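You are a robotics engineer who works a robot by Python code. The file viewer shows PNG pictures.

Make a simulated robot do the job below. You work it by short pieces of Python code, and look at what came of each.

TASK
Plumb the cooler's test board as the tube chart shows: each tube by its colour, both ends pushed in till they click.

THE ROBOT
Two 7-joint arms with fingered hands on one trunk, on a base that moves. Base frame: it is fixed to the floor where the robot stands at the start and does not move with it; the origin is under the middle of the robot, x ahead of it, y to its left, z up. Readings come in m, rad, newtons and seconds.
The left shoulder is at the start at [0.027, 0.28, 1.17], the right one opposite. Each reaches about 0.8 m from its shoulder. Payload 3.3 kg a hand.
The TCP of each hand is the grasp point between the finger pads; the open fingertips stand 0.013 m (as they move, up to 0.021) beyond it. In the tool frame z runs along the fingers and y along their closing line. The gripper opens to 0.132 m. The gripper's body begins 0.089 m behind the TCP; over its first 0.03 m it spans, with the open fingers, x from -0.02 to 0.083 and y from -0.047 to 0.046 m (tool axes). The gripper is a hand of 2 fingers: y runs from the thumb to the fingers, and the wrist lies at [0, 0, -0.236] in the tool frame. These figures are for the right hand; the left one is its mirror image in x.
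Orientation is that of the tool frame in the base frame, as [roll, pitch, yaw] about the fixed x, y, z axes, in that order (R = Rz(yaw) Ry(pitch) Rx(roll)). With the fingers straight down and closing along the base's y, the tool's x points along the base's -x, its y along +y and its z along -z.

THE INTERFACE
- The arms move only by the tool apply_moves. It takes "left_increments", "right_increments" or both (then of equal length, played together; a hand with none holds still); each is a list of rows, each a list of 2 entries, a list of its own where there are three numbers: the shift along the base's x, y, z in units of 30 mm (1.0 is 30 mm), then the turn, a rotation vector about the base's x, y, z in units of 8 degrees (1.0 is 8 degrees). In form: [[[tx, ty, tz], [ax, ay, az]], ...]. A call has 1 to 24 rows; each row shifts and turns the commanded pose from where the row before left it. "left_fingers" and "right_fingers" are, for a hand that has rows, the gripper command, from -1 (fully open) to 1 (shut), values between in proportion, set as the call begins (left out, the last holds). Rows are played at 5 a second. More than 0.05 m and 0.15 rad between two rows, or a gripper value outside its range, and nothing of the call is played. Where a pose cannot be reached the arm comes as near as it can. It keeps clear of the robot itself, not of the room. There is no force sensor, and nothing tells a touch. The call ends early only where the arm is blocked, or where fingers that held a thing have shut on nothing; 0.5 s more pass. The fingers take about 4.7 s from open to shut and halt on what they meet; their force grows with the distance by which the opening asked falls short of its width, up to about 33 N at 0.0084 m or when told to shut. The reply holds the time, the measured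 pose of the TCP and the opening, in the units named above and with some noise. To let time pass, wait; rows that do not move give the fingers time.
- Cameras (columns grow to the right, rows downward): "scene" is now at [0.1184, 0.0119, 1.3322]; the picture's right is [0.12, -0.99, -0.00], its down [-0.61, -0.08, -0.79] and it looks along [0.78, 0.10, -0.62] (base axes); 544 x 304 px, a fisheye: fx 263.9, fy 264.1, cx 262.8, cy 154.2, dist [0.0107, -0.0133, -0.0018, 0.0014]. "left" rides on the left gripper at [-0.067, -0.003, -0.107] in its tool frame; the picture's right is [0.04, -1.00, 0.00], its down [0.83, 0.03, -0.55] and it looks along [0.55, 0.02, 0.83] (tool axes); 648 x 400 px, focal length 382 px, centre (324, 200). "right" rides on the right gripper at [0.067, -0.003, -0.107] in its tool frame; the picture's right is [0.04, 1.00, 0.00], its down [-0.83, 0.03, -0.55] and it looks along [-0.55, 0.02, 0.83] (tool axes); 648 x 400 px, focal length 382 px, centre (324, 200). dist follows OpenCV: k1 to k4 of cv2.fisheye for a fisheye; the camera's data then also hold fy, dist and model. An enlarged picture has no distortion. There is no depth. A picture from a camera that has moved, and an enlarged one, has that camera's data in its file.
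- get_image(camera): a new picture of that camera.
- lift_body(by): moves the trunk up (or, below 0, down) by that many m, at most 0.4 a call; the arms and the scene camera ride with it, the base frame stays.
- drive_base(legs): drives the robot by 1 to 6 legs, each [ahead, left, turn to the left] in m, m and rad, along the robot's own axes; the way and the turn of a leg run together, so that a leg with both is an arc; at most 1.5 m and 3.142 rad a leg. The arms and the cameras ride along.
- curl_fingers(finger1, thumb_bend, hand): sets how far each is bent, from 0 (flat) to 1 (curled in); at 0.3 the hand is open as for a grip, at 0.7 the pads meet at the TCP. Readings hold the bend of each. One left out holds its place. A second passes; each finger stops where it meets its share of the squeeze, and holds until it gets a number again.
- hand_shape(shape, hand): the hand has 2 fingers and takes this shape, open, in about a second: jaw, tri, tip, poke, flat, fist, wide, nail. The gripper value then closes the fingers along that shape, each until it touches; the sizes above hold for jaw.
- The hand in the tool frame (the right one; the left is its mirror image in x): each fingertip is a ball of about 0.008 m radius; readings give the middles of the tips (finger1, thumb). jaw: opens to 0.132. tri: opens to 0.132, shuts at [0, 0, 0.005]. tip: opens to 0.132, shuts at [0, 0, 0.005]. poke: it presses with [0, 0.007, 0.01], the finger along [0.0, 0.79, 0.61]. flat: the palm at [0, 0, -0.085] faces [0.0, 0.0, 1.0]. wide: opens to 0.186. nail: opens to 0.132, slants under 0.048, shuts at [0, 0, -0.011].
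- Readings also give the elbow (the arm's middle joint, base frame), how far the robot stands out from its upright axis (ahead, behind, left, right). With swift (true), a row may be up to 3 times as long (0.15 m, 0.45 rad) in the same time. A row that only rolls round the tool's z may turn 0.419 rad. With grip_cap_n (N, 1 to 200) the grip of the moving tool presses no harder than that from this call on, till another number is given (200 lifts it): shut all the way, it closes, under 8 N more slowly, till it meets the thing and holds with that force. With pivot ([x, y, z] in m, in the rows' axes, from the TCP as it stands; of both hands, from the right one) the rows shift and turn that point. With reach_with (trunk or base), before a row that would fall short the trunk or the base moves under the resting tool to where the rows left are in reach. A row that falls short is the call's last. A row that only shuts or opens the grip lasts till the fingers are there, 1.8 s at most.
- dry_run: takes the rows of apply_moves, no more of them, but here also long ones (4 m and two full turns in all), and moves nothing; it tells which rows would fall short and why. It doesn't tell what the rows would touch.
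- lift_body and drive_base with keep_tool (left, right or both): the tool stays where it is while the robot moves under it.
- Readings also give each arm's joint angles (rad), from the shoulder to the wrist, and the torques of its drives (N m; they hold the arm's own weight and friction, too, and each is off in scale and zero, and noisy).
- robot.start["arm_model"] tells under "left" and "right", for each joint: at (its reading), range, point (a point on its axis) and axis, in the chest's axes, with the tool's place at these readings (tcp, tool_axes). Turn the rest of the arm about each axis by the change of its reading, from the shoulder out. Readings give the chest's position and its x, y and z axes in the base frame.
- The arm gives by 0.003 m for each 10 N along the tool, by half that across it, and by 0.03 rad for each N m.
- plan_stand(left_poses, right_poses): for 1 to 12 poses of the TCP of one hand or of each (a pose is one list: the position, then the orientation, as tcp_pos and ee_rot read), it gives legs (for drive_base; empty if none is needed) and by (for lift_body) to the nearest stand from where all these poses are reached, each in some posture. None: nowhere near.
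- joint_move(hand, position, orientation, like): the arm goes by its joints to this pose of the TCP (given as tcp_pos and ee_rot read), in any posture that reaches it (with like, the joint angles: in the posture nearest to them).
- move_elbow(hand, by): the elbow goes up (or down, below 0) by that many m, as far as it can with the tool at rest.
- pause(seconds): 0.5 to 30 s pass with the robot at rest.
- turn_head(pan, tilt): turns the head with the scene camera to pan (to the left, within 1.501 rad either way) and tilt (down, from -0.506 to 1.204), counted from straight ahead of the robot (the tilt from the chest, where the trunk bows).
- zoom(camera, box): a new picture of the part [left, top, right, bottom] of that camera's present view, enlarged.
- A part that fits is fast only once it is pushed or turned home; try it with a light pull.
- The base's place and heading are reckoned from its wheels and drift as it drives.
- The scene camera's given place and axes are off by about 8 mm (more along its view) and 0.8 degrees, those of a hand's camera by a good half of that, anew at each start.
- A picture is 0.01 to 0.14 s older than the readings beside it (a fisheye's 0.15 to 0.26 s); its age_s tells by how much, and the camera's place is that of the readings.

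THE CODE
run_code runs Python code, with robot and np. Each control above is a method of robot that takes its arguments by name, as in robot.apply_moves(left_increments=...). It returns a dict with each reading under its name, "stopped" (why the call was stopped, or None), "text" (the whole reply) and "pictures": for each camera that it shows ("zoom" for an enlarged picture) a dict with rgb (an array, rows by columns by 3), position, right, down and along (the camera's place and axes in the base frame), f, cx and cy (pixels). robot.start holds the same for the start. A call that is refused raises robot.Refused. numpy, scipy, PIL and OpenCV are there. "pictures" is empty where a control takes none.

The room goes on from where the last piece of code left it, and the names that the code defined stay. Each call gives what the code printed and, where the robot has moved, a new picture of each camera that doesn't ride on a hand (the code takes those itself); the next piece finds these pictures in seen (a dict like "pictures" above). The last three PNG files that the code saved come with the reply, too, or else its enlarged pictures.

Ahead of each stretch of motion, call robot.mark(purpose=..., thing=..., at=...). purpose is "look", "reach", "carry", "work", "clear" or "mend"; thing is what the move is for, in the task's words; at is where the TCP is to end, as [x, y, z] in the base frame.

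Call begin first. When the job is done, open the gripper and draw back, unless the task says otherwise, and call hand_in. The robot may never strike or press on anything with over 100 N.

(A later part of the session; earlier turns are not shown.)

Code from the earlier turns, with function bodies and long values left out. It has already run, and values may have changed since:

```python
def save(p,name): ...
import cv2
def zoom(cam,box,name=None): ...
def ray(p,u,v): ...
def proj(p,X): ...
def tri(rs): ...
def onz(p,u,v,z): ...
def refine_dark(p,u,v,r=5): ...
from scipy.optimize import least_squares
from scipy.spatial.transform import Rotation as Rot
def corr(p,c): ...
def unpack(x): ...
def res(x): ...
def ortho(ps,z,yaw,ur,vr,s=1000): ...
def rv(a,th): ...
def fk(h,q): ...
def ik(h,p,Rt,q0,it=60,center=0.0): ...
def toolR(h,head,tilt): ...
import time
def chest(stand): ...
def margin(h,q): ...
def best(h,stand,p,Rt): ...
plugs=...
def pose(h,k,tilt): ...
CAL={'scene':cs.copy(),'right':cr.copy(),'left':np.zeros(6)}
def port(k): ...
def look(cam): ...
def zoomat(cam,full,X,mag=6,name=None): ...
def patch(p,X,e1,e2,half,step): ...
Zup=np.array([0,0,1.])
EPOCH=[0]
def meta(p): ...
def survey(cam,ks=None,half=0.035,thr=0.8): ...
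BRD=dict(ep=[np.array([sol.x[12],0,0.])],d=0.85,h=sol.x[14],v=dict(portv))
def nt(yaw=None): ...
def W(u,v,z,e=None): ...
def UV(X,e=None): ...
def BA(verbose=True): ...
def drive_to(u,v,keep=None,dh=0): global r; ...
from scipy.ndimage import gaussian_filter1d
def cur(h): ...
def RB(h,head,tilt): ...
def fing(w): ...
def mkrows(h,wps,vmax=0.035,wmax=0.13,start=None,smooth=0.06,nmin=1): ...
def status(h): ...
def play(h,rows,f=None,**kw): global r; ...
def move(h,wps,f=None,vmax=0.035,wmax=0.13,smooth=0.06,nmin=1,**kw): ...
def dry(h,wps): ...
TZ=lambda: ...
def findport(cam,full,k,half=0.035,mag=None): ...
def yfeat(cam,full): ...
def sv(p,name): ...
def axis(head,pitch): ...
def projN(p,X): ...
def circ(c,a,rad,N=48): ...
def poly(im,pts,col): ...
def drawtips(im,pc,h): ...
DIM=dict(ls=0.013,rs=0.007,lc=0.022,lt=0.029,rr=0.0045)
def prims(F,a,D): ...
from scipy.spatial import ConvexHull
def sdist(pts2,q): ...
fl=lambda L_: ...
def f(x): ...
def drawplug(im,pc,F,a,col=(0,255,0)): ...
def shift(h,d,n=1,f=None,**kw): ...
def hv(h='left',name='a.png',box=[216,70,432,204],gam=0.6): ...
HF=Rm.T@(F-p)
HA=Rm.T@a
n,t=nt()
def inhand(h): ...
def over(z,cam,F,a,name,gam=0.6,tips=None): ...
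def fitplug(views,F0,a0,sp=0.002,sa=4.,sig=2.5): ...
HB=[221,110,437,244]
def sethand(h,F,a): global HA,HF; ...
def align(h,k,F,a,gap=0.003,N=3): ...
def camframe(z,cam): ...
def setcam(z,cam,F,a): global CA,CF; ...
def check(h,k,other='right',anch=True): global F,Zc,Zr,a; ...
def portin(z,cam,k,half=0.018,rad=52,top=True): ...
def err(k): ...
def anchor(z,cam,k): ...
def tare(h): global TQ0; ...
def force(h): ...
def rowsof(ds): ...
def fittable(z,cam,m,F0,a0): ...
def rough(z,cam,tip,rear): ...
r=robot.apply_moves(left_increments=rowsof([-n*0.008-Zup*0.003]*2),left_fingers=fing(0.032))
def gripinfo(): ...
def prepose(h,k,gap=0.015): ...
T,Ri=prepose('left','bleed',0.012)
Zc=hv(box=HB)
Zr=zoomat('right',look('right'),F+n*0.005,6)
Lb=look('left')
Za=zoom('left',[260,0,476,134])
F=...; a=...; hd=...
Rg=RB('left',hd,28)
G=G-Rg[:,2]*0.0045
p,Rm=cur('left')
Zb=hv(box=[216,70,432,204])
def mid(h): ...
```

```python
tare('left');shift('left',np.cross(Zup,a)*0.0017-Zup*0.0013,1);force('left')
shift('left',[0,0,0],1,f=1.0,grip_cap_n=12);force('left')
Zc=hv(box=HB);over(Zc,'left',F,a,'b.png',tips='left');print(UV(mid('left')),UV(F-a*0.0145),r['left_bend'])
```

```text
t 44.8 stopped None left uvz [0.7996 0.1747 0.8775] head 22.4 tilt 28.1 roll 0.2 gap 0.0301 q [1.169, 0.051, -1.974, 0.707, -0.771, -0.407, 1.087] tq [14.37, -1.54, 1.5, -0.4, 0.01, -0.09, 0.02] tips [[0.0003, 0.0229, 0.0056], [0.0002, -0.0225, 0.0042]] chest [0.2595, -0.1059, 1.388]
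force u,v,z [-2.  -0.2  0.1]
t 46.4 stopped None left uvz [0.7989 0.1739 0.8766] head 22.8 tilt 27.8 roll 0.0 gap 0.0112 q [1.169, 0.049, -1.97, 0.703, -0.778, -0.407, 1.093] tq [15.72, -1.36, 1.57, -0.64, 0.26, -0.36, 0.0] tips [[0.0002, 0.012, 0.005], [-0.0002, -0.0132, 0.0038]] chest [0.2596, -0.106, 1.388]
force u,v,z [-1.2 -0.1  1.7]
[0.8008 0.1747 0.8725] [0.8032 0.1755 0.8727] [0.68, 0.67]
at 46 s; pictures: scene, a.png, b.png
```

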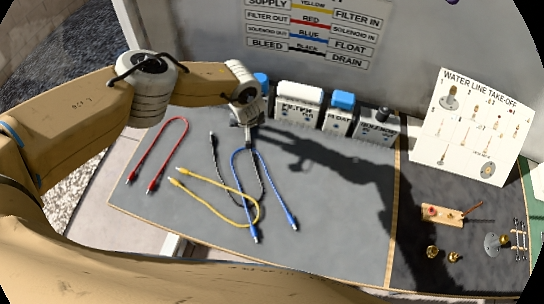

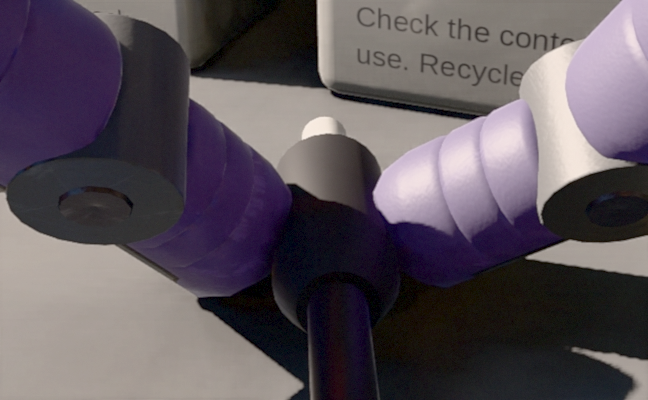

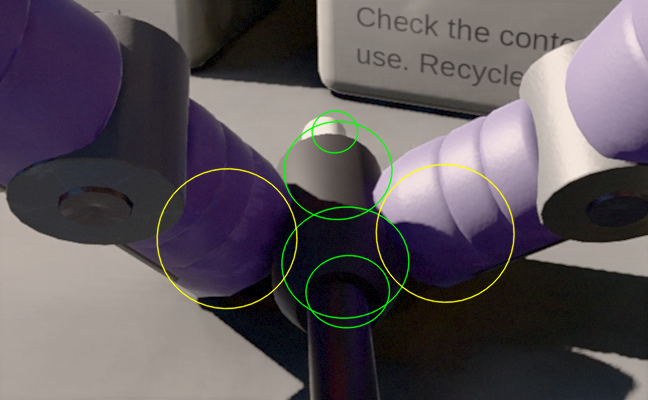

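```python
F,a=fitplug([(Zc,'left',{'stub':[(323,116.5),(301,137),(345,135),(308,122),(339,122)],'sleeve':[(330,134),(300,141),(356,140),(278,168),(381,170),(272,272),(399,275),(287,315),(390,305)],'junc':[(338,281),(307,312),(370,312)]})],F,a)
sethand('left',F,a);setcam(Zc,'left',F,a);gripinfo()
from scipy.ndimage import map_coordinates
def ringfit(z,cam,k,a0=-15,a1=195):
    n,t=nt();X,sc=portin(z,cam,k);zc=corr(z,CAL[cam]);g=np.log(z['rgb'].astype(float).mean(2)+8)
    th=np.radians(np.linspace(a0,a1,90));rr=np.arange(0.006,0.0125,0.00005)
    for it in range(2):
        Y=X+(np.cos(th)[:,None,None]*t+np.sin(th)[:,None,None]*Zup)*rr[None,:,None];q=projN(zc,Y)
        pr=gaussian_filter1d(map_coordinates(g,[q[...,1],q[...,0]],order=1,mode='nearest'),2.5,axis=1,order=1)
        w=12;resp=np.minimum(-pr[:,:-2*w],pr[:,2*w:])+0.5*(pr[:,2*w:]-pr[:,:-2*w]);i=resp.argmax(1);ok=resp.max(1)>0.4*np.median(resp.max(1));ri=rr[i+w]
        pts=np.c_[ri*np.cos(th),ri*np.sin(th)][ok]
        s=least_squares(lambda x:np.r_[(np.linalg.norm(pts-x[:2],axis=1)-x[2])/1e-4,[(x[2]-0.0089)/2e-4]*3],[0,0,0.0089],loss='cauchy',x_scale=1e-3)
        X=X+t*s.x[0]+Zup*s.x[1]
    return X,s.x[2],(np.abs(s.fun)<1.5).sum()/93
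def anchor(z,cam,k):
    q=dict(z)
    if np.linalg.norm(z['position']-port(k))<0.35:X,rad,sc=ringfit(z,cam,k)
    else:(X,sc),rad=portin(z,cam,k),0
    print('anchor',cam,UV(X)-UV(port(k)),round(sc,2),round(rad,5))
    if sc<0.3:return q
    o=corr(z,CAL[cam])['position'];d=(X-o)/np.linalg.norm(X-o);e=port(k)-X;q['position']=z['position']+e-d*(d@e);return q
robot.mark(purpose='carry',thing='black tube',at=(port('bleed')-n*0.016).tolist())
p,Rm=cur('left');T,Ri=prepose('left','bleed',0.010)
move('left',[(p+Zup*0.015-n*0.002,Rm),(T+Zup*0.001,Ri)],vmax=0.008,wmax=0.08)
check('left','bleed')
```

```text
fit [ 0.8154  0.1821  0.8702 23.4288 -4.1352] prior [ 0.8165  0.1811  0.8713 22.7252 -5.3528] sd [0.0011 0.0004 0.0007 0.3346 0.6238] res [ 0.7  0.2 -0.5  0.8  0.4 -0.8 -0.7 -0.5 -0.9  0.2  0.2 -0.1  0.4  0.1
  0.9  0.6  0.7 -0.5  0.5 -0.6  0.2  0.3]
grip at -0.0165 offset [-0.0006  0.0002  0.001 ]
t 49.2 stopped None left uvz [0.8097 0.1592 0.9109] head -0.8 tilt 32.0 roll 0.0 gap 0.0107 q [1.316, 0.239, -2.136, 1.108, -0.548, -0.41, 0.864] tq [15.66, -1.25, 2.86, -1.22, 0.48, -0.44, -0.05] tips [[0.0002, 0.012, 0.005], [-0.0002, -0.0132, 0.0038]] chest [0.2596, -0.1056, 1.3881]
anchor left [ 0.      0.     -0.0006] 0.97 0.00894
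tip-port [-0.0065 -0.      0.0003] head -0.1 pitch 0.1
at 49 s; pictures: scene, a.png, b.png, c.png
```

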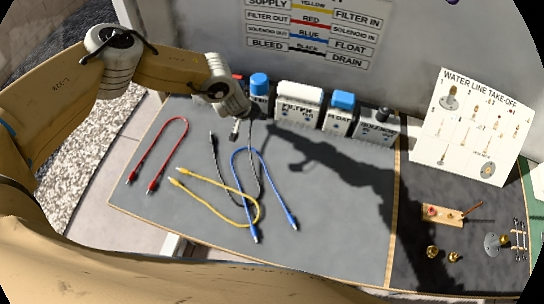

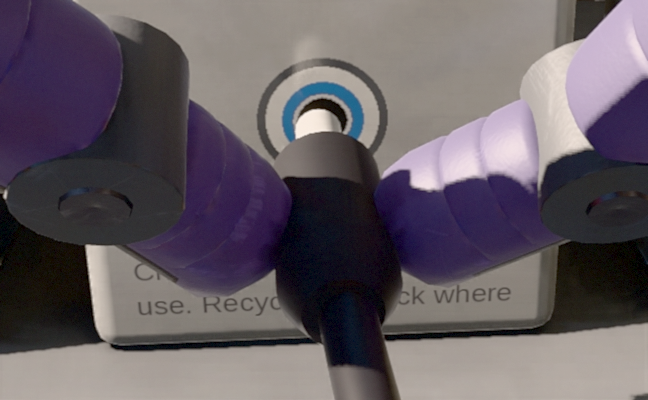

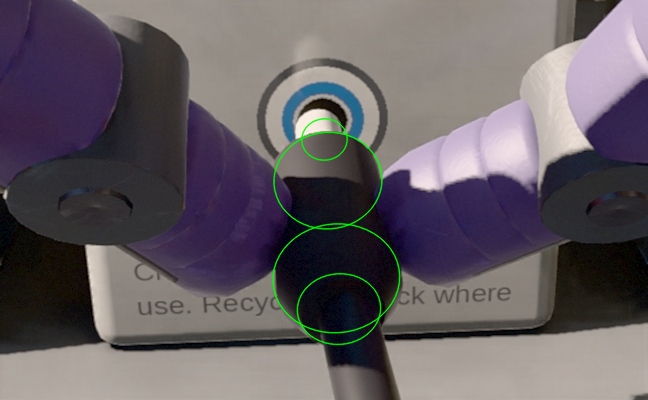

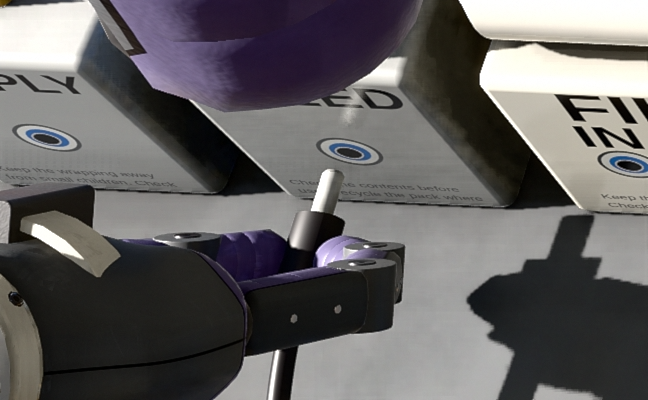

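```python
vl=(Zc,'left',{'stub':[(317,108.5),(294.5,133),(341,131),(302,114),(333,114)],'sleeve':[(327,131),(297,139),(353,137),(276,165),(379,168),(275,283),(402,283),(290,323),(392,316)],'junc':[(347,292),(319,322),(381,322)]})
vr=(anchor(Zr,'right','bleed'),'right',{'stub':[(332,168.5),(321,176),(343,178),(311,209),(334,212)],'sleeve':[(301,211),(294,222),(345,226),(288,240)]})
F,a=fitplug([vl,vr],F,a);sethand('left',F,a);setcam(Zc,'left',F,a);gripinfo();print(err('bleed'))
over(vr[0],'right',F,a,'c.png',1)
TB=[275,160,383,227]
Zt=hv(box=TB,gam=0.8);o,B=camframe(Zt,'left');over(Zt,'left',o+B@CF,B@CA,'b.png',0.8)
```

```text
anchor right [ 0.     -0.0026  0.0002] 0.84 0
fit [0.8281 0.1602 0.9056 2.1926 3.3639] prior [ 0.8295  0.1599  0.9045 -0.0945  0.0894] sd [0.0006 0.0001 0.0003 0.3277 0.5284] res [ 0.9  0.1 -0.   0.8  0.5 -0.6 -0.6 -0.6 -1.2  0.1  1.  -1.3  1.1 -0.5
  1.4 -0.8  1.6  0.1  0.  -0.5  0.1 -0.1 -1.3 -0.5  0.1 -0.3 -0.7  0.2
  0.6  0.6  0.8]
grip at -0.0158 offset [-0.0011  0.0008  0.0021]
[-0.0079  0.0009  0.0022]
at 49 s; pictures: c.png, a.png, b.png
```

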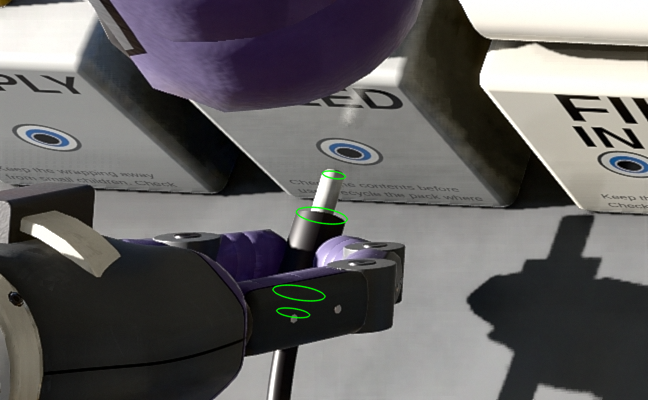

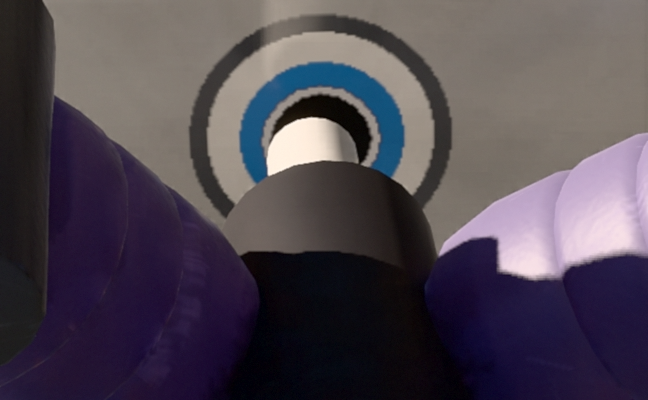

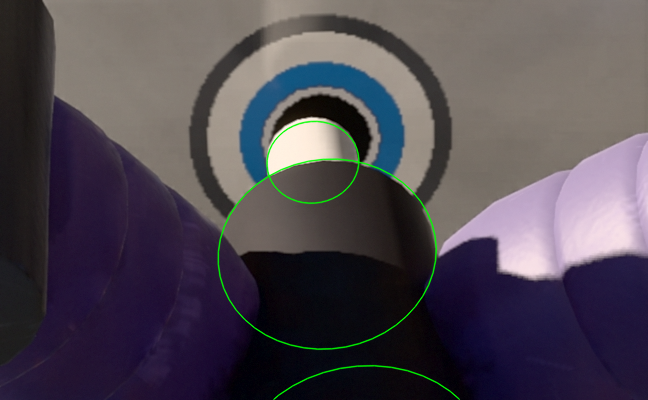

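```python
DIM['ls']=0.015
F,a=fitplug([vl,vr],F,a);sethand('left',F,a);setcam(Zc,'left',F,a)
def fine(h,k,other='right'):
    global Zt,Zr,F,a
    Zt=anchor(zoom(h,TB),h,k);o,B=camframe(Zt,h);F=o+B@CF;a=B@CA;n,t=nt()
    print('tip-port',err(k),'head %.1f pitch %.1f'%(np.degrees(np.arctan2(a@t,a@n)),np.degrees(np.arcsin(a[2]))))
    over(Zt,h,F,a,'b.png',0.8)
    if other:
        Zr=zoomat(other,look(other),F+n*0.005,6)
        if Zr is not None:(save if other=='scene' else sv)(Zr,'c.png')
    return err(k)
align('left','bleed',F,a,0.0025);e=fine('left','bleed')
```

```text
fit [0.8275 0.1602 0.9057 2.1369 2.5758] prior [0.8281 0.1602 0.9056 2.1926 3.3639] sd [0.0005 0.0001 0.0003 0.3215 0.5097] res [ 0.5  0.   0.   0.5  0.2 -0.2 -0.2 -0.2 -1.   0.1  0.8 -1.5  0.9 -0.7
  1.  -0.9  1.5 -0.4  0.  -0.5 -0.  -0.  -0.7 -0.7  0.3 -0.5 -0.3 -0.
  0.1 -0.  -0.2]
t 50.3 stopped None left uvz [0.8139 0.1595 0.9115] head -2.9 tilt 29.5 roll 0.0 gap 0.0104 q [1.325, 0.223, -2.136, 1.037, -0.564, -0.305, 0.812] tq [16.51, -0.85, 2.55, -1.4, 0.62, -0.32, -0.06] tips [[0.0002, 0.012, 0.005], [-0.0004, -0.0118, 0.0041]] chest [0.2596, -0.1057, 1.3881]
anchor left [ 0.     -0.0004 -0.0008] 0.94 0.00905
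tip-port [-0.0045  0.0005  0.0015] head -0.2 pitch 0.1
at 52 s; pictures: scene, b.png, c.png
```

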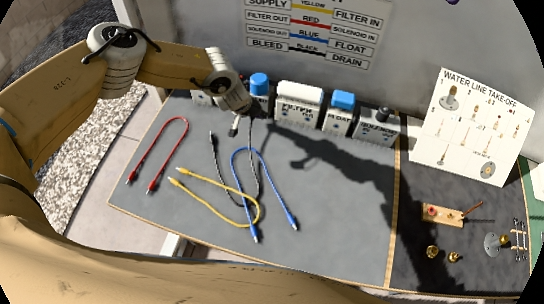

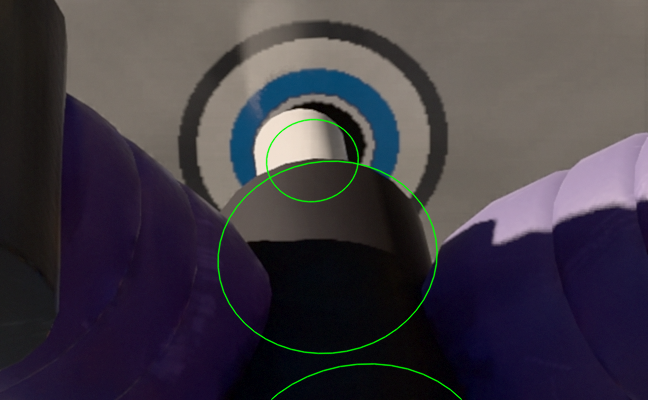

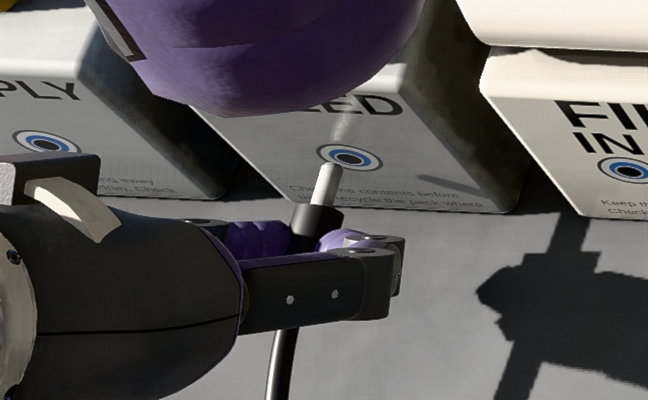

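```python
def outline(zc,F,a):
    pr={k:projN(zc,v) for k,v in prims(F,a,DIM).items()};pr['tube']=projN(zc,np.r_[circ(F-a*DIM['lt'],a,0.00318),circ(F-a*(DIM['lt']+0.006),a,0.00318)])
    return pr
def hullpts(P2,step):
    h=ConvexHull(P2);V=P2[h.vertices];V=np.r_[V,V[:1]];L_=np.r_[0,np.cumsum(np.linalg.norm(np.diff(V,axis=0),axis=1))];s_=np.arange(0,L_[-1],step)
    q=np.c_[np.interp(s_,L_,V[:,0]),np.interp(s_,L_,V[:,1])];eq=h.equations;return q,eq[(q@eq[:,:2].T+eq[:,2]).argmax(1),:2]
def track(z,cam,F0,a0,held=True,sp=0.0015,sa=6.,rng=(16,8,4),name=None,zfix=None,gam=0.5):
    n,t=nt();zc=corr(z,CAL[cam]);im=cv2.GaussianBlur((255*(z['rgb']/255.)**gam).astype(np.float32),(0,0),1.2)
    x0=np.r_[UV(F0),np.degrees(np.arctan2(a0@t,a0@n)),np.degrees(np.arcsin(a0[2]))];x=x0.copy();sc=zc['f']/((F0-zc['position'])@zc['along'])/7800
    for R_ in rng:
        F,a=W(*x[:3]),axis(x[3],x[4]);pr=outline(zc,F,a);E={}
        c0=projN(zc,F);ax2=projN(zc,F+a*0.01)-c0;ax2/=np.linalg.norm(ax2);c1=projN(zc,F-a*DIM['lc'])
        for k,st_ in(('stub',2.5),('sleeve',5),('tube',4)):
            q,nn=hullpts(pr[k],st_*sc)
            if k=='stub':ok=sdist(pr['sleeve'],q)>3*sc
            elif k=='tube':ok=np.abs(nn@ax2)<0.25
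            else:
                ok=(nn@ax2>-0.75)
                if held:ok&=(nn@ax2>0.5)|((q-c1)@ax2<2)
            q,nn=q[ok],nn[ok]
            if len(q)==0:continue
            d=np.arange(-R_*sc-2,R_*sc+2.1,0.5);tt=nn[:,::-1]*[1,-1];prof=0
            for o in(-2,0,2):
                Q=q[:,None]+nn[:,None]*d[None,:,None]+tt[:,None]*o;prof=prof+np.stack([map_coordinates(im[...,c],[Q[...,1],Q[...,0]],order=1,mode='nearest') for c in range(3)],-1)
            gr=np.gradient(prof,axis=1);g=np.linalg.norm(gr,axis=2)
            if k=='stub':g=np.clip(-gr.sum(2),0,None)
            g=g*np.exp(-0.5*(d/(R_*sc*0.8+1))**2);i=g.argmax(1);E[k]=q+nn*d[i][:,None]
        def f(x):
            pr=outline(zc,W(*x[:3]),axis(x[3],x[4]));o=np.concatenate([sdist(pr[k],E[k]) for k in E])/(1.5*max(sc,0.6));c=R_/4
            o=np.sign(o)*c*np.sqrt(np.log1p((o/c)**2))*0.4
            o=np.r_[o,(x-x0)/np.r_[np.ones(3)*sp,np.ones(2)*sa]]
            if held:o=np.r_[o,(W(*x[:3])-F0)@zc['along']/0.0003]
            if zfix is not None:o=np.r_[o,(x[2]-zfix)/0.0004,x[4]/3]
            return o
        s=least_squares(f,x,x_scale=[.001]*3+[1,1],diff_step=None,max_nfev=15);x=s.x
    F,a=W(*x[:3]),axis(x[3],x[4]);N=sum(len(e) for e in E.values());qual=(np.abs(s.fun[:N])<0.45).mean()
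    if name:
        v=(255*(z['rgb']/255.)**0.6).astype(np.uint8);drawplug(v,zc,F,a)
        for e in E.values():
            for u_,v_ in e:cv2.circle(v,(int(round(u_)),int(round(v_))),1,(255,0,255),-1)
        (save if cam=='scene' else sv)({'rgb':v},name)
    return F,a,qual
def fine(h,k,other=None,name='b.png',rng=(12,6,4)):
    global Zc,Zr,F,a
    Zc=anchor(zoom(h,HB),h,k);o,B=camframe(Zc,h);F,a,ql=track(Zc,h,o+B@CF,B@CA,name=name,rng=rng);n,t=nt();setcam(Zc,h,F,a)
    print('tip-port',err(k),'head %.1f pitch %.1f'%(np.degrees(np.arctan2(a@t,a@n)),np.degrees(np.arcsin(a[2]))),'q',round(ql,2),'CF',CF,'CA',CA)
    if other:
        Zr=zoomat(other,look(other),F+n*0.005,6)
        if Zr is not None:(save if other=='scene' else sv)(Zr,'c.png')
    return err(k)
t0=time.time();e=fine('left','bleed');print(time.time()-t0);e=fine('left','bleed','right');sv(Zc,'a.png')
```

```text
anchor left [ 0.     -0.0004 -0.0007] 0.86 0.00903
tip-port [-0.0046  0.0004  0.0039] head 0.3 pitch 5.8 q 0.65 CF [ 0.0017 -0.0056  0.1455] CA [0.0959 0.5334 0.8404]
1.4278593063354492
anchor left [ 0.     -0.0004 -0.0007] 0.86 0.00903
tip-port [-0.0046  0.0003  0.0039] head 0.0 pitch 6.0 q 0.7 CF [ 0.0016 -0.0056  0.1454] CA [0.0908 0.5363 0.8391]
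at 53 s; pictures: b.png, c.png, a.png
```

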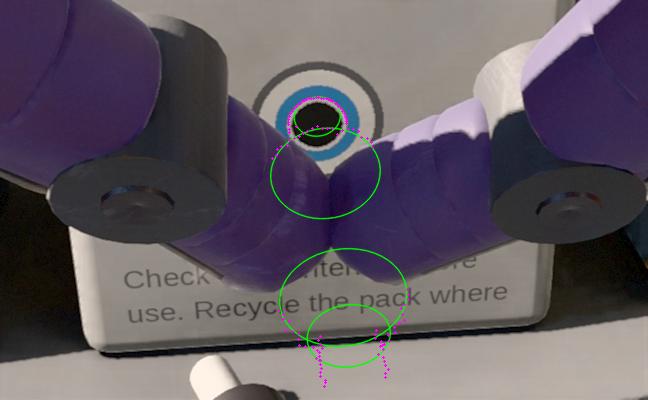

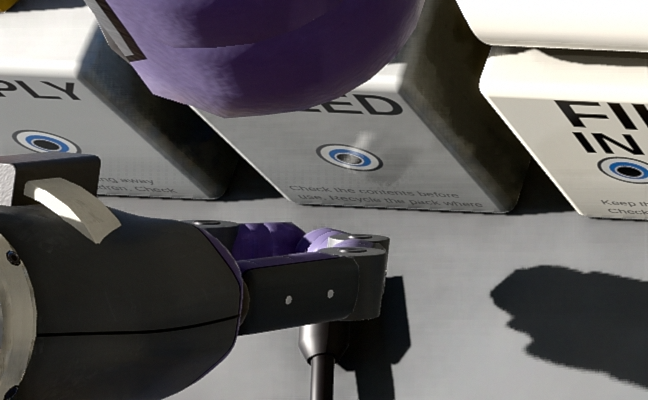

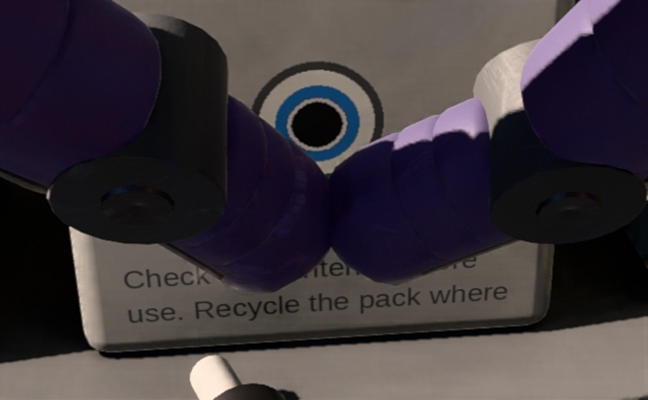

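```python
robot.mark(purpose='mend',thing='black tube',at=W(0.80,0.175,0.872).tolist())
Za=zoom('left',[260,0,476,134]);sv(Za,'c.png')
r=robot.hand_shape(shape='nail',hand='left');status('left')
move('left',[(W(0.80,0.172,0.905),RB('left',15,26))],f=fing(0.026),vmax=0.004,wmax=0.03,nmin=16)
Lb=look('left');sv(Lb,'b.png');Zb=hv(box=[216,110,432,244])
```

```text
t 53.4 stopped None left uvz [0.8135 0.1593 0.9117] head -2.9 tilt 29.5 roll 0.0 gap 0.1251 q [1.325, 0.223, -2.136, 1.042, -0.564, -0.307, 0.812] tq [15.92, -1.04, 2.55, -1.3, 0.47, -0.33, -0.03] tips [[-0.0002, 0.0689, 0.0073], [-0.0005, -0.0721, 0.0065]] chest [0.2597, -0.1056, 1.3881]
t 56.9 stopped None left uvz [0.8009 0.1728 0.904 ] head 15.0 tilt 26.3 roll 0.0 gap 0.0278 q [1.272, 0.152, -2.005, 0.925, -0.791, -0.374, 1.061] tq [15.54, -1.72, 2.56, -1.16, 0.18, -0.41, 0.0] tips [[0.0002, 0.0209, -0.0106], [0.0004, -0.0223, -0.0118]] chest [0.2596, -0.1058, 1.3881]
at 57 s; pictures: scene, c.png, b.png, a.png
```

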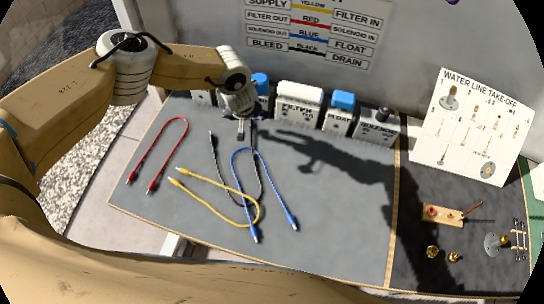

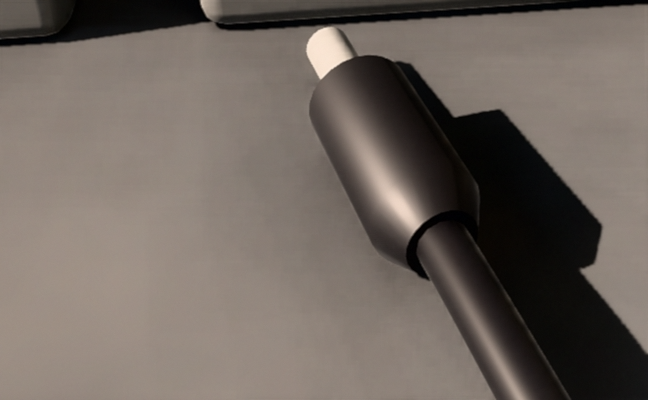

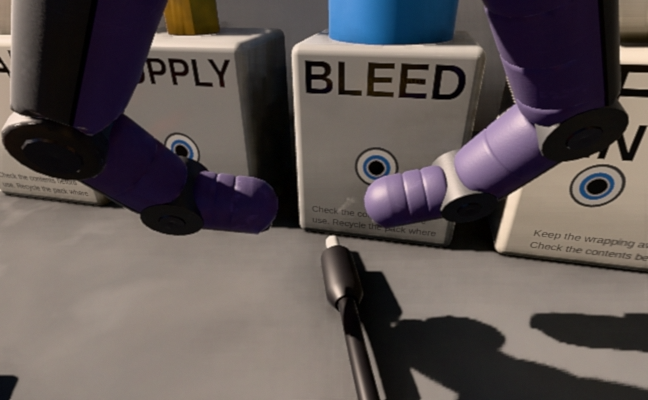

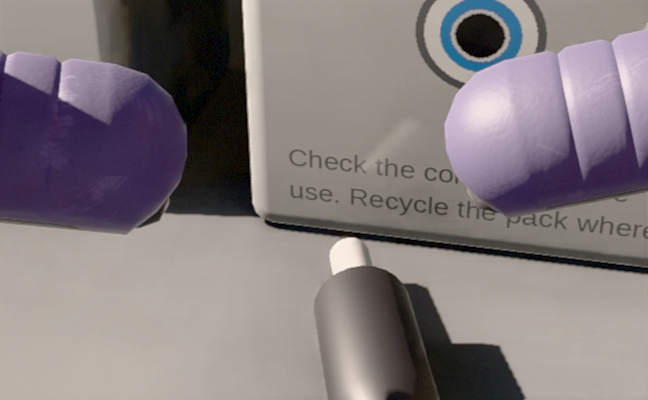

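```python
C0=np.eye(3);portv=dict(BRD['v'])
plugs.update(blk2=(0.806,0.177,23),blk1=(0.735,0.265,25))
def pose(h,k,tilt):
    if k in portv:return [0.833,portv[k],0.898],toolR(h,0,tilt)
    u,v,hd=plugs[k];return [u,v,0.862],toolR(h,hd,tilt)
ks=('blk1','blk2','yel1','yel2','red2','blue2','drain','supply','bleed','fin','fout','float');print(ks)
for hd_ in(-25,-40,-55):
  for z in(1.30,1.39):
    for u,v in((0.25,-0.04),(0.25,0.03)):
        o=[]
        for k in ks:
            q,e=best('left',(u,v,hd_,z),*pose('left',k,0));o.append(margin('left',q) if e<1e-3 else -e)
        print(hd_,z,u,v,np.round(o,2))
print(robot.plan_stand(left_poses=[list(W(0.833,portv[k],0.898))+list(Rot.from_matrix(RB('left',0,0)).as_euler('xyz')) for k in('drain','fin')])['text'])
Sb=look('scene');z1=zoomat('scene',Sb,port('float')+Zup*0.05,3,'a.png');Rb=look('right');z2=zoomat('right',Rb,port('fout')+Zup*0.05,2);sv(z2,'b.png')
zoom('scene',[200,200,440,304],'c.png')
```

```text
('blk1', 'blk2', 'yel1', 'yel2', 'red2', 'blue2', 'drain', 'supply', 'bleed', 'fin', 'fout', 'float')
-25 1.3 0.25 -0.04 [0.43 0.32 0.25 0.35 0.29 0.29 0.36 0.38 0.36 0.25 0.26 0.35]
-25 1.3 0.25 0.03 [ 0.3   0.29  0.17  0.26  0.16  0.29  0.38  0.41  0.26  0.26  0.4  -0.03]
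-25 1.39 0.25 -0.04 [ 0.53  0.54  0.56  0.64  0.34  0.31  0.49  0.42  0.51  0.54  0.49 -0.03]
-25 1.39 0.25 0.03 [ 0.46  0.6   0.5   0.54  0.47  0.29  0.42  0.52  0.53  0.48 -0.01 -0.05]
-40 1.3 0.25 -0.04 [0.6  0.42 0.19 0.24 0.27 0.26 0.59 0.4  0.41 0.37 0.27 0.25]
-40 1.3 0.25 0.03 [0.44 0.37 0.07 0.14 0.13 0.29 0.41 0.4  0.4  0.27 0.26 0.35]
-40 1.39 0.25 -0.04 [0.86 0.58 0.49 0.54 0.36 0.32 0.69 0.57 0.46 0.41 0.37 0.56]
-40 1.39 0.25 0.03 [0.7  0.5  0.39 0.46 0.41 0.31 0.6  0.49 0.43 0.37 0.53 0.44]
-55 1.3 0.25 -0.04 [ 0.41  0.69 -0.   -0.    0.27  0.06  0.65  0.65  0.69  0.42  0.44  0.36]
-55 1.3 0.25 0.03 [0.43 0.53 0.04 0.05 0.13 0.24 0.64 0.71 0.48 0.44 0.38 0.25]
-55 1.39 0.25 -0.04 [0.82 0.95 0.15 0.17 0.47 0.36 0.96 0.92 0.81 0.59 0.47 0.39]
-55 1.39 0.25 0.03 [0.71 0.79 0.15 0.18 0.39 0.32 0.92 0.88 0.63 0.47 0.41 0.41]
legs: [[0.075, 0.0, 0.0], [0.0, 0.0, -0.262]]
by: -0.2
at 57 s; pictures: scene, a.png, b.png, c.png
```

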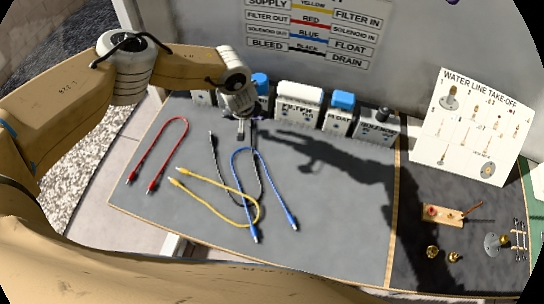

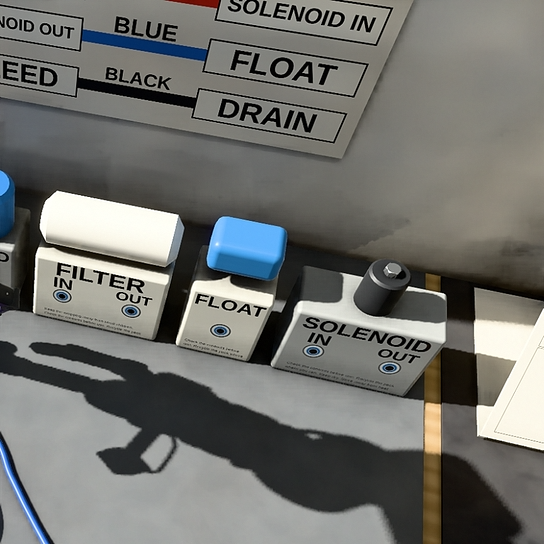

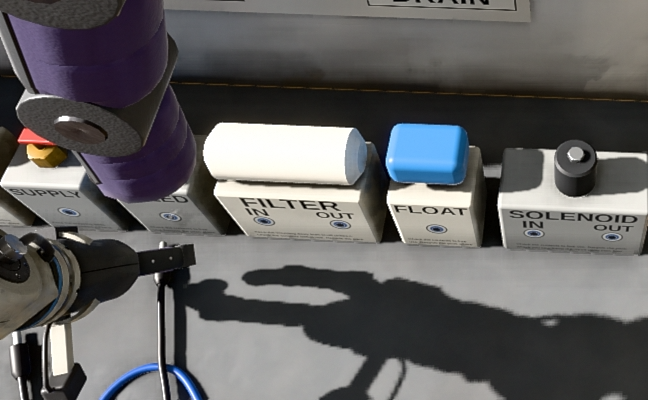

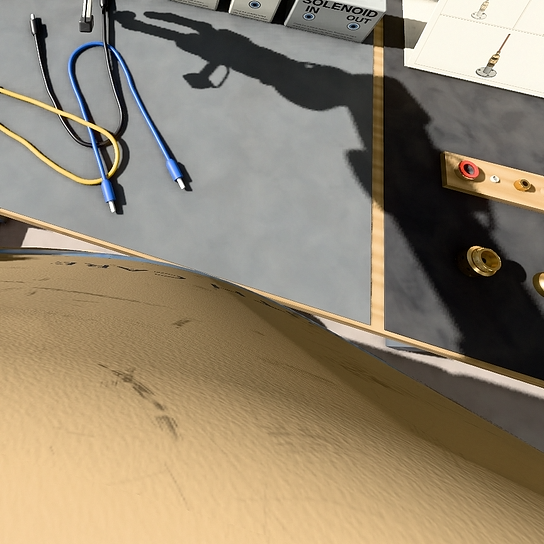

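```python
r=robot.drive_base(legs=[[0,0,-0.70]],keep_tool='left');status('left');print(r['robot x, y, heading'])
BRD['ep'].append(BRD['ep'][-1].copy());EPOCH[0]+=1
r=robot.turn_head(pan=0.98,tilt=1.0)
Sb=survey('scene',half=0.04);Lb=survey('left',half=0.035);s=BA();sv(Lb,'a.png');status('left')
```

```text
t 63.0 stopped None left uvz [0.7949 0.1856 0.904 ] head 16.3 tilt 25.8 roll -0.1 gap 0.0278 q [1.218, 1.211, -2.126, 1.895, -0.693, -0.822, 1.482] tq [7.04, 2.15, 1.95, 0.63, 0.06, -0.3, -0.05] tips [[0.0002, 0.0209, -0.0106], [0.0004, -0.0223, -0.0118]] chest [0.2569, -0.1066, 1.3894]
[0.2528, -0.1057, -0.931]
scene [('drain', 0.88), ('supply', 0.38), ('bleed', 0.29), ('fin', 0.93), ('fout', 0.93), ('float', 0.93), ('sin', 0.88), ('sout', 0.89)]
left [('drain', 0.24), ('supply', 0.7), ('bleed', 0.69), ('fin', 0.84)]
chi2 32.8 n 156 max 0.9 h 0.9042 +- 0.0029 ep [-0.2514  0.0178  0.0047] [0.0027 0.0012 0.0024]
scene [-0.0091  0.0021  0.0214 -0.002   0.0091  0.0137] [0.0034 0.0024 0.0022 0.002  0.0029 0.0023]
right [-0.0051  0.0059 -0.0009  0.0019  0.0064  0.0044] [0.0022 0.0019 0.0022 0.0016 0.0017 0.0024]
left [-0.0042 -0.0029 -0.0024 -0.0009  0.0047 -0.0026] [0.0021 0.0026 0.0016 0.0009 0.0026 0.0015]
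[ 0.3499  0.2548  0.1599  0.0728  0.003  -0.0849 -0.1727 -0.2426]
[[-0.0002 -0.0005 -0.0002 -0.0001  0.0001 -0.0001]
 [-0.0004  0.0001  0.0004  0.      0.0004  0.0001]
 [ 0.0002  0.0002 -0.0003  0.0002 -0.0001 -0.0001]
 [ 0.0002 -0.0002 -0.0001 -0.0001 -0.0002  0.    ]
 [-0.0004  0.0002 -0.0002  0.      0.0001  0.0002]
 [ 0.0001 -0.      0.0001 -0.     -0.0001  0.    ]]
{'y1': array([0.5596, 0.3014, 0.8725]), 'y2': array([0.598 , 0.2892, 0.8722])}
t 64.4 stopped None left uvz [0.7968 0.1804 0.9041] head 15.7 tilt 25.8 roll 0.0 gap 0.0278 q [1.22, 1.211, -2.126, 1.895, -0.693, -0.822, 1.482] tq [7.28, 2.25, 2.04, 0.79, 0.04, -0.36, -0.03] tips [[0.0002, 0.0209, -0.0106], [0.0004, -0.0223, -0.0118]] chest [0.2569, -0.1065, 1.3894]
at 64 s; pictures: scene, a.png
```

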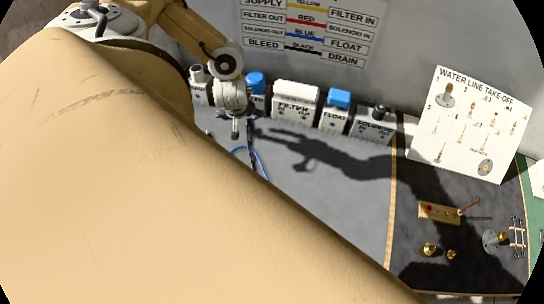

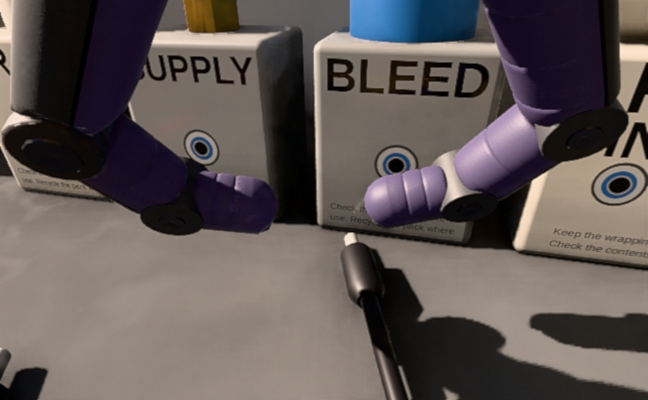

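```python
n,t=nt()
F,a=rough(Lb,'left',(349,238),(367,294))
Za=zoomat('left',Lb,F-a*0.008,3);F,a,ql=track(Za,'left',F,a,held=False,sp=0.004,zfix=TZ()+0.0072,name='c.png');hd=np.degrees(np.arctan2(a@t,a@n));print(UV(F),hd,np.degrees(a[2]),ql)
Rg=RB('left',hd,0);G=F-a*0.017;G[2]=TZ()+0.004
move('left',[(G+Zup*0.022,Rg),(G,Rg)],vmax=0.008,wmax=0.1)
NB=[196,100,455,260]
Zb=hv(box=NB);over(Zb,'left',F,a,'b.png',tips='left')
```

```text
[0.8252 0.1726 0.8713] 18.665644539131012 -4.086154992549679 0.8863636363636364
t 66.5 stopped None left uvz [0.8085 0.1682 0.8681] head 18.6 tilt -0.1 roll 0.2 gap 0.0278 q [1.204, 1.1, -2.035, 1.372, -0.759, -0.024, 1.307] tq [9.33, 3.27, 2.25, -0.47, 0.02, -0.11, 0.03] tips [[0.0002, 0.0209, -0.0106], [0.0004, -0.0223, -0.0118]] chest [0.2574, -0.1068, 1.3894]
at 67 s; pictures: scene, c.png, a.png, b.png
```

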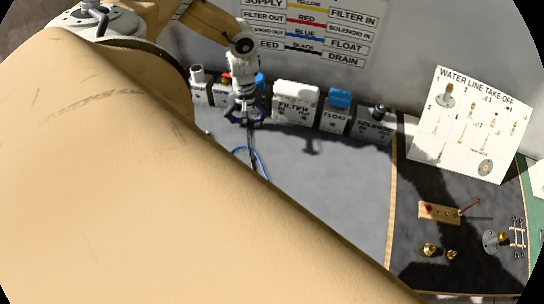

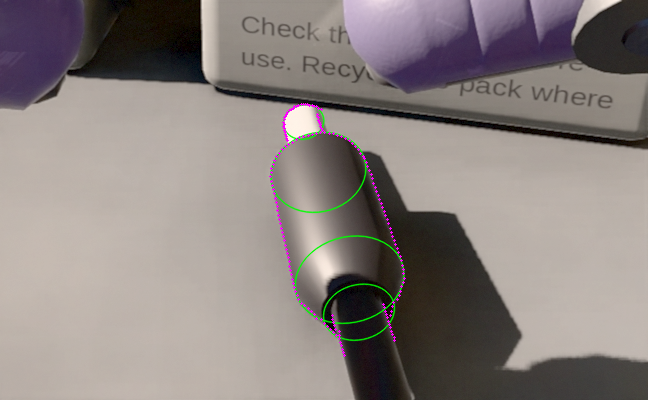

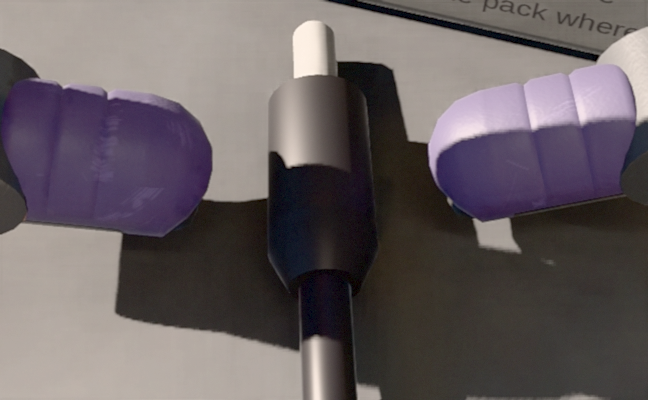

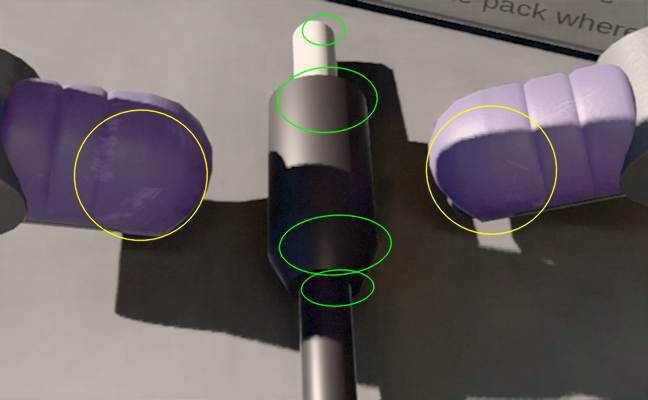

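```python
mB={'stub':[(313,20),(293,40),(334,38),(294,75),(338,72)],'sleeve':[(318,74),(284,83),(352,81),(268,108),(368,104),(267,245),(378,240),(286,290),(362,287),(274,269),(372,266)],'junc':[(324,270),(298,284),(351,284)]}
def f(x):
    D=dict(DIM);D.update(ls=x[3],lc=x[4],lt=x[5],rs=x[6],rr=x[7]);pr=prims(W(x[0],x[1],TZ()+0.0071),axis(x[2],-4),D);zc=corr(Zb,CAL['left'])
    return np.concatenate([sdist(projN(zc,pr[k]),fl(q)) for k,q in mB.items()])
s=least_squares(f,np.r_[UV(F)[:2],hd,0.015,0.023,0.028,0.007,0.0044],x_scale=[.001,.001,1]+[.001]*5);print(s.x,s.fun.round(1))
tare('left');shift('left',-Zup*0.0065,2);force('left');Zb2=hv(box=NB,name='b.png')
```

```text
[ 0.8237  0.1736 18.4356  0.015   0.0236  0.0281  0.007   0.0048] [ 0.  -0.  -1.8 -0.2  0.2 -0.4 -0.4  0.9 -0.8  1.   0.  -0.3  0.4 -0.4
  0.3 -0.4  0.1  0.3  0.8]
t 68.0 stopped None left uvz [0.8111 0.1664 0.862 ] head 18.6 tilt -0.0 roll 0.1 gap 0.0278 q [1.182, 1.08, -2.033, 1.344, -0.74, -0.019, 1.306] tq [9.75, 2.52, 2.22, -0.45, -0.12, -0.09, 0.0] tips [[0.0002, 0.0209, -0.0106], [0.0004, -0.0223, -0.0118]] chest [0.2573, -0.1067, 1.3894]
force u,v,z [-0.4  0.1  1. ]
at 68 s; pictures: scene, b.png
```

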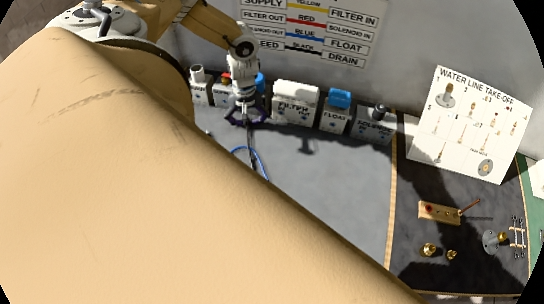

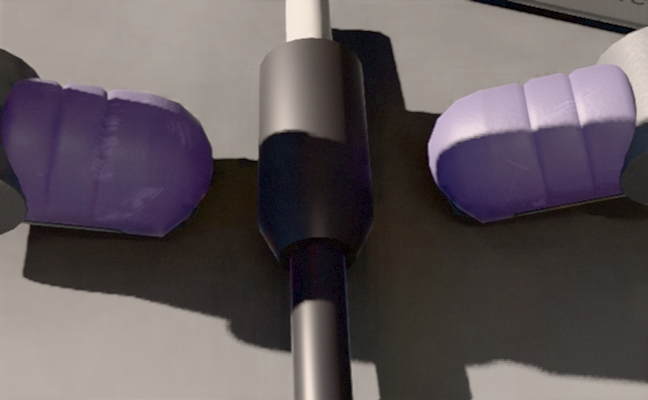

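```python
DIM.update(ls=0.015,lc=0.0233,lt=0.028,rr=0.0046)
F,a=W(s.x[0],s.x[1],TZ()+0.0071),axis(s.x[2],-4)
shift('left',-Zup*0.0015-axis(hd,0)*0.002,1);force('left')
shift('left',[0,0,0],1,f=1.0,grip_cap_n=5);force('left')
NB=[196,120,455,280]
Zc=hv(box=NB);F,a,ql=track(Zc,'left',F,a,name='b.png');sethand('left',F,a);setcam(Zc,'left',F,a);print(HF,HA,ql)
```

```text
t 68.7 stopped None left uvz [0.8082 0.1672 0.8587] head 18.6 tilt -0.0 roll 0.1 gap 0.0277 q [1.176, 1.079, -2.032, 1.347, -0.735, -0.023, 1.307] tq [8.8, 2.49, 1.79, -0.05, -0.23, 0.23, -0.02] tips [[0.0002, 0.0209, -0.0106], [0.0004, -0.0223, -0.0118]] chest [0.2572, -0.1067, 1.3895]
force u,v,z [-1.6 -0.2 -0.6]
t 70.1 stopped None left uvz [0.8079 0.167  0.8586] head 18.6 tilt -0.0 roll 0.1 gap 0.0106 q [1.176, 1.079, -2.032, 1.347, -0.735, -0.023, 1.307] tq [9.09, 3.38, 1.74, -0.34, -0.22, -0.08, -0.02] tips [[0.0001, 0.0121, -0.0109], [-0.0003, -0.0153, -0.0111]] chest [0.257, -0.1068, 1.3894]
force u,v,z [-0.6  0.6 -0.1]
[ 0.0179 -0.0017 -0.0133] [ 0.9975 -0.01    0.0706] 0.7559055118110236
at 70 s; pictures: scene, a.png, b.png
```

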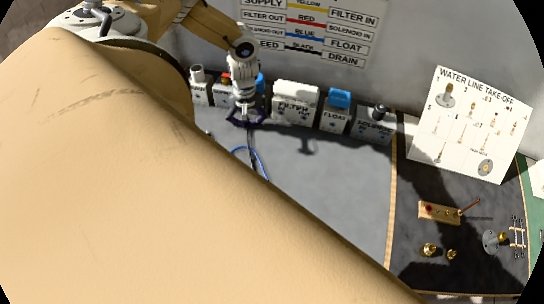

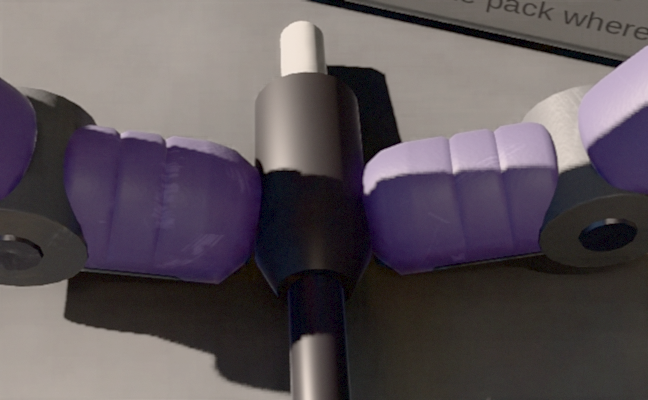

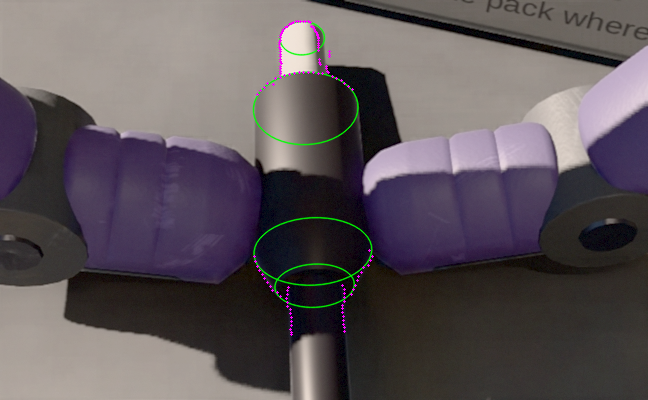

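```python
robot.mark(purpose='carry',thing='black tube',at=(port('bleed')-n*0.018).tolist())
p,Rm=cur('left');T,Ri=prepose('left','bleed',0.012);Ri=RB('left',-0.5,2)
move('left',[(p+Zup*0.022-n*0.002,Rm),(T,Ri)],vmax=0.008,wmax=0.08)
HB=[196,120,455,280]
Zc=hv(box=HB);e=fine('left','bleed','scene')
```

```text
t 72.2 stopped None left uvz [0.8041 0.1567 0.8918] head -0.5 tilt 2.2 roll -0.0 gap 0.0099 q [1.321, 1.141, -2.096, 1.525, -0.792, -0.11, 1.051] tq [8.82, 1.32, 2.69, -0.7, -0.14, -0.1, 0.02] tips [[0.0001, 0.0121, -0.0109], [-0.0003, -0.0153, -0.0111]] chest [0.2572, -0.1065, 1.3894]
anchor left [0.     0.0011 0.0055] 0.17 0.00874
tip-port [-0.0123 -0.0006  0.0014] head 1.5 pitch 2.2 q 0.92 CF [0.0032 0.0124 0.1279] CA [0.0761 0.8283 0.555 ]
at 72 s; pictures: scene, a.png, b.png, c.png
```

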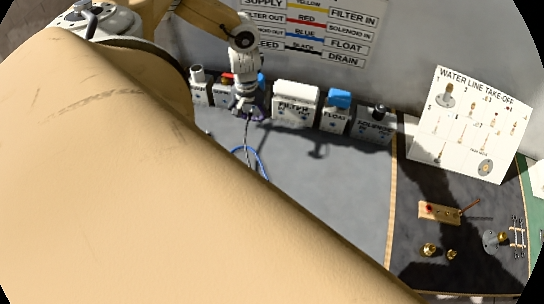

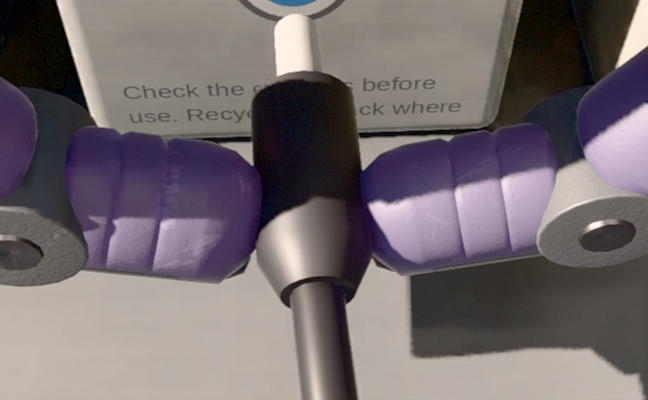

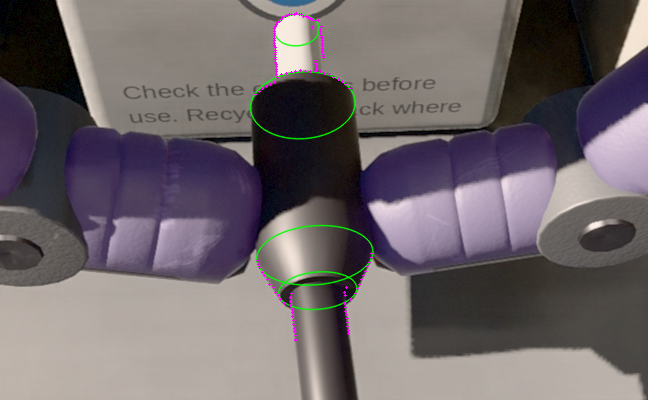

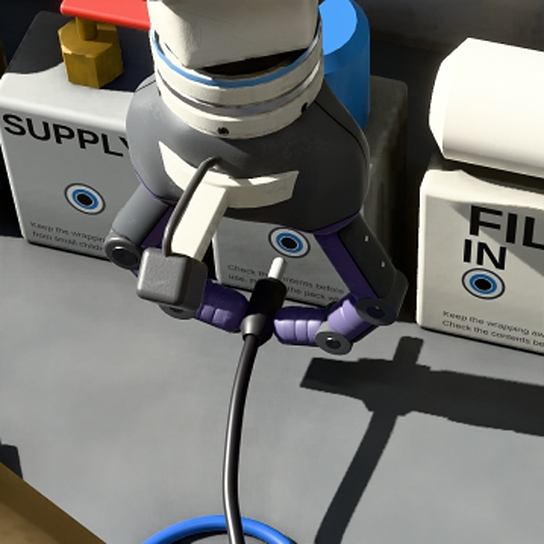

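```python
Lb=survey('left',ks=['supply','bleed','fin'],half=0.02,thr=0.7);Sb=survey('scene',half=0.02);sv(Lb,'a.png');s=BA()
HB=[178,135,470,315]
e=fine('left','bleed')
Zr=anchor(zoomat('scene',Sb,F+n*0.005,8),'scene','bleed');over(Zr,'scene',F,a,'c.png',1)
```

```text
left [('bleed', 0.75)]
scene [('drain', 0.93), ('supply', 0.85), ('bleed', 0.81), ('fin', 0.94), ('fout', 0.93), ('float', 0.91), ('sin', 0.81), ('sout', 0.82)]
chi2 34.7 n 174 max 0.9 h 0.9045 +- 0.0023 ep [-0.252   0.0176  0.0051] [0.0025 0.001  0.0022]
scene [-0.009   0.0022  0.0214 -0.0021  0.0092  0.0135] [0.0033 0.0023 0.0021 0.002  0.0029 0.002 ]
right [-0.0051  0.0059 -0.001   0.002   0.0065  0.0041] [0.0021 0.0018 0.0021 0.0015 0.0017 0.002 ]
left [-0.0041 -0.003  -0.0025 -0.0007  0.005  -0.0029] [0.002  0.0025 0.0016 0.0009 0.0021 0.0011]
[ 0.3498  0.2548  0.1598  0.0728  0.003  -0.0849 -0.1727 -0.2426]
[[ 0.0002  0.0002 -0.0003  0.0002 -0.0001 -0.0001]
 [ 0.0002 -0.0002 -0.0001 -0.0001 -0.0002  0.    ]
 [-0.0003  0.0003  0.0003  0.      0.0001  0.0002]
 [ 0.0001 -0.0001  0.0001 -0.0001 -0.0002 -0.0001]
 [-0.      0.0001 -0.      0.0001  0.0001 -0.    ]
 [-0.0002 -0.0002 -0.0003  0.      0.0001  0.0001]]
{'y1': array([0.5597, 0.3014, 0.8728]), 'y2': array([0.5981, 0.2892, 0.8725])}
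anchor left [ 0.     -0.0001 -0.0001] 1.0 0.00894
tip-port [-0.0121 -0.0002  0.0014] head 1.6 pitch 2.1 q 0.86 CF [0.0033 0.0124 0.1279] CA [0.0771 0.8274 0.5563]
anchor scene [ 0.     -0.0002  0.0008] 0.72 0
at 72 s; pictures: a.png, b.png, c.png
```

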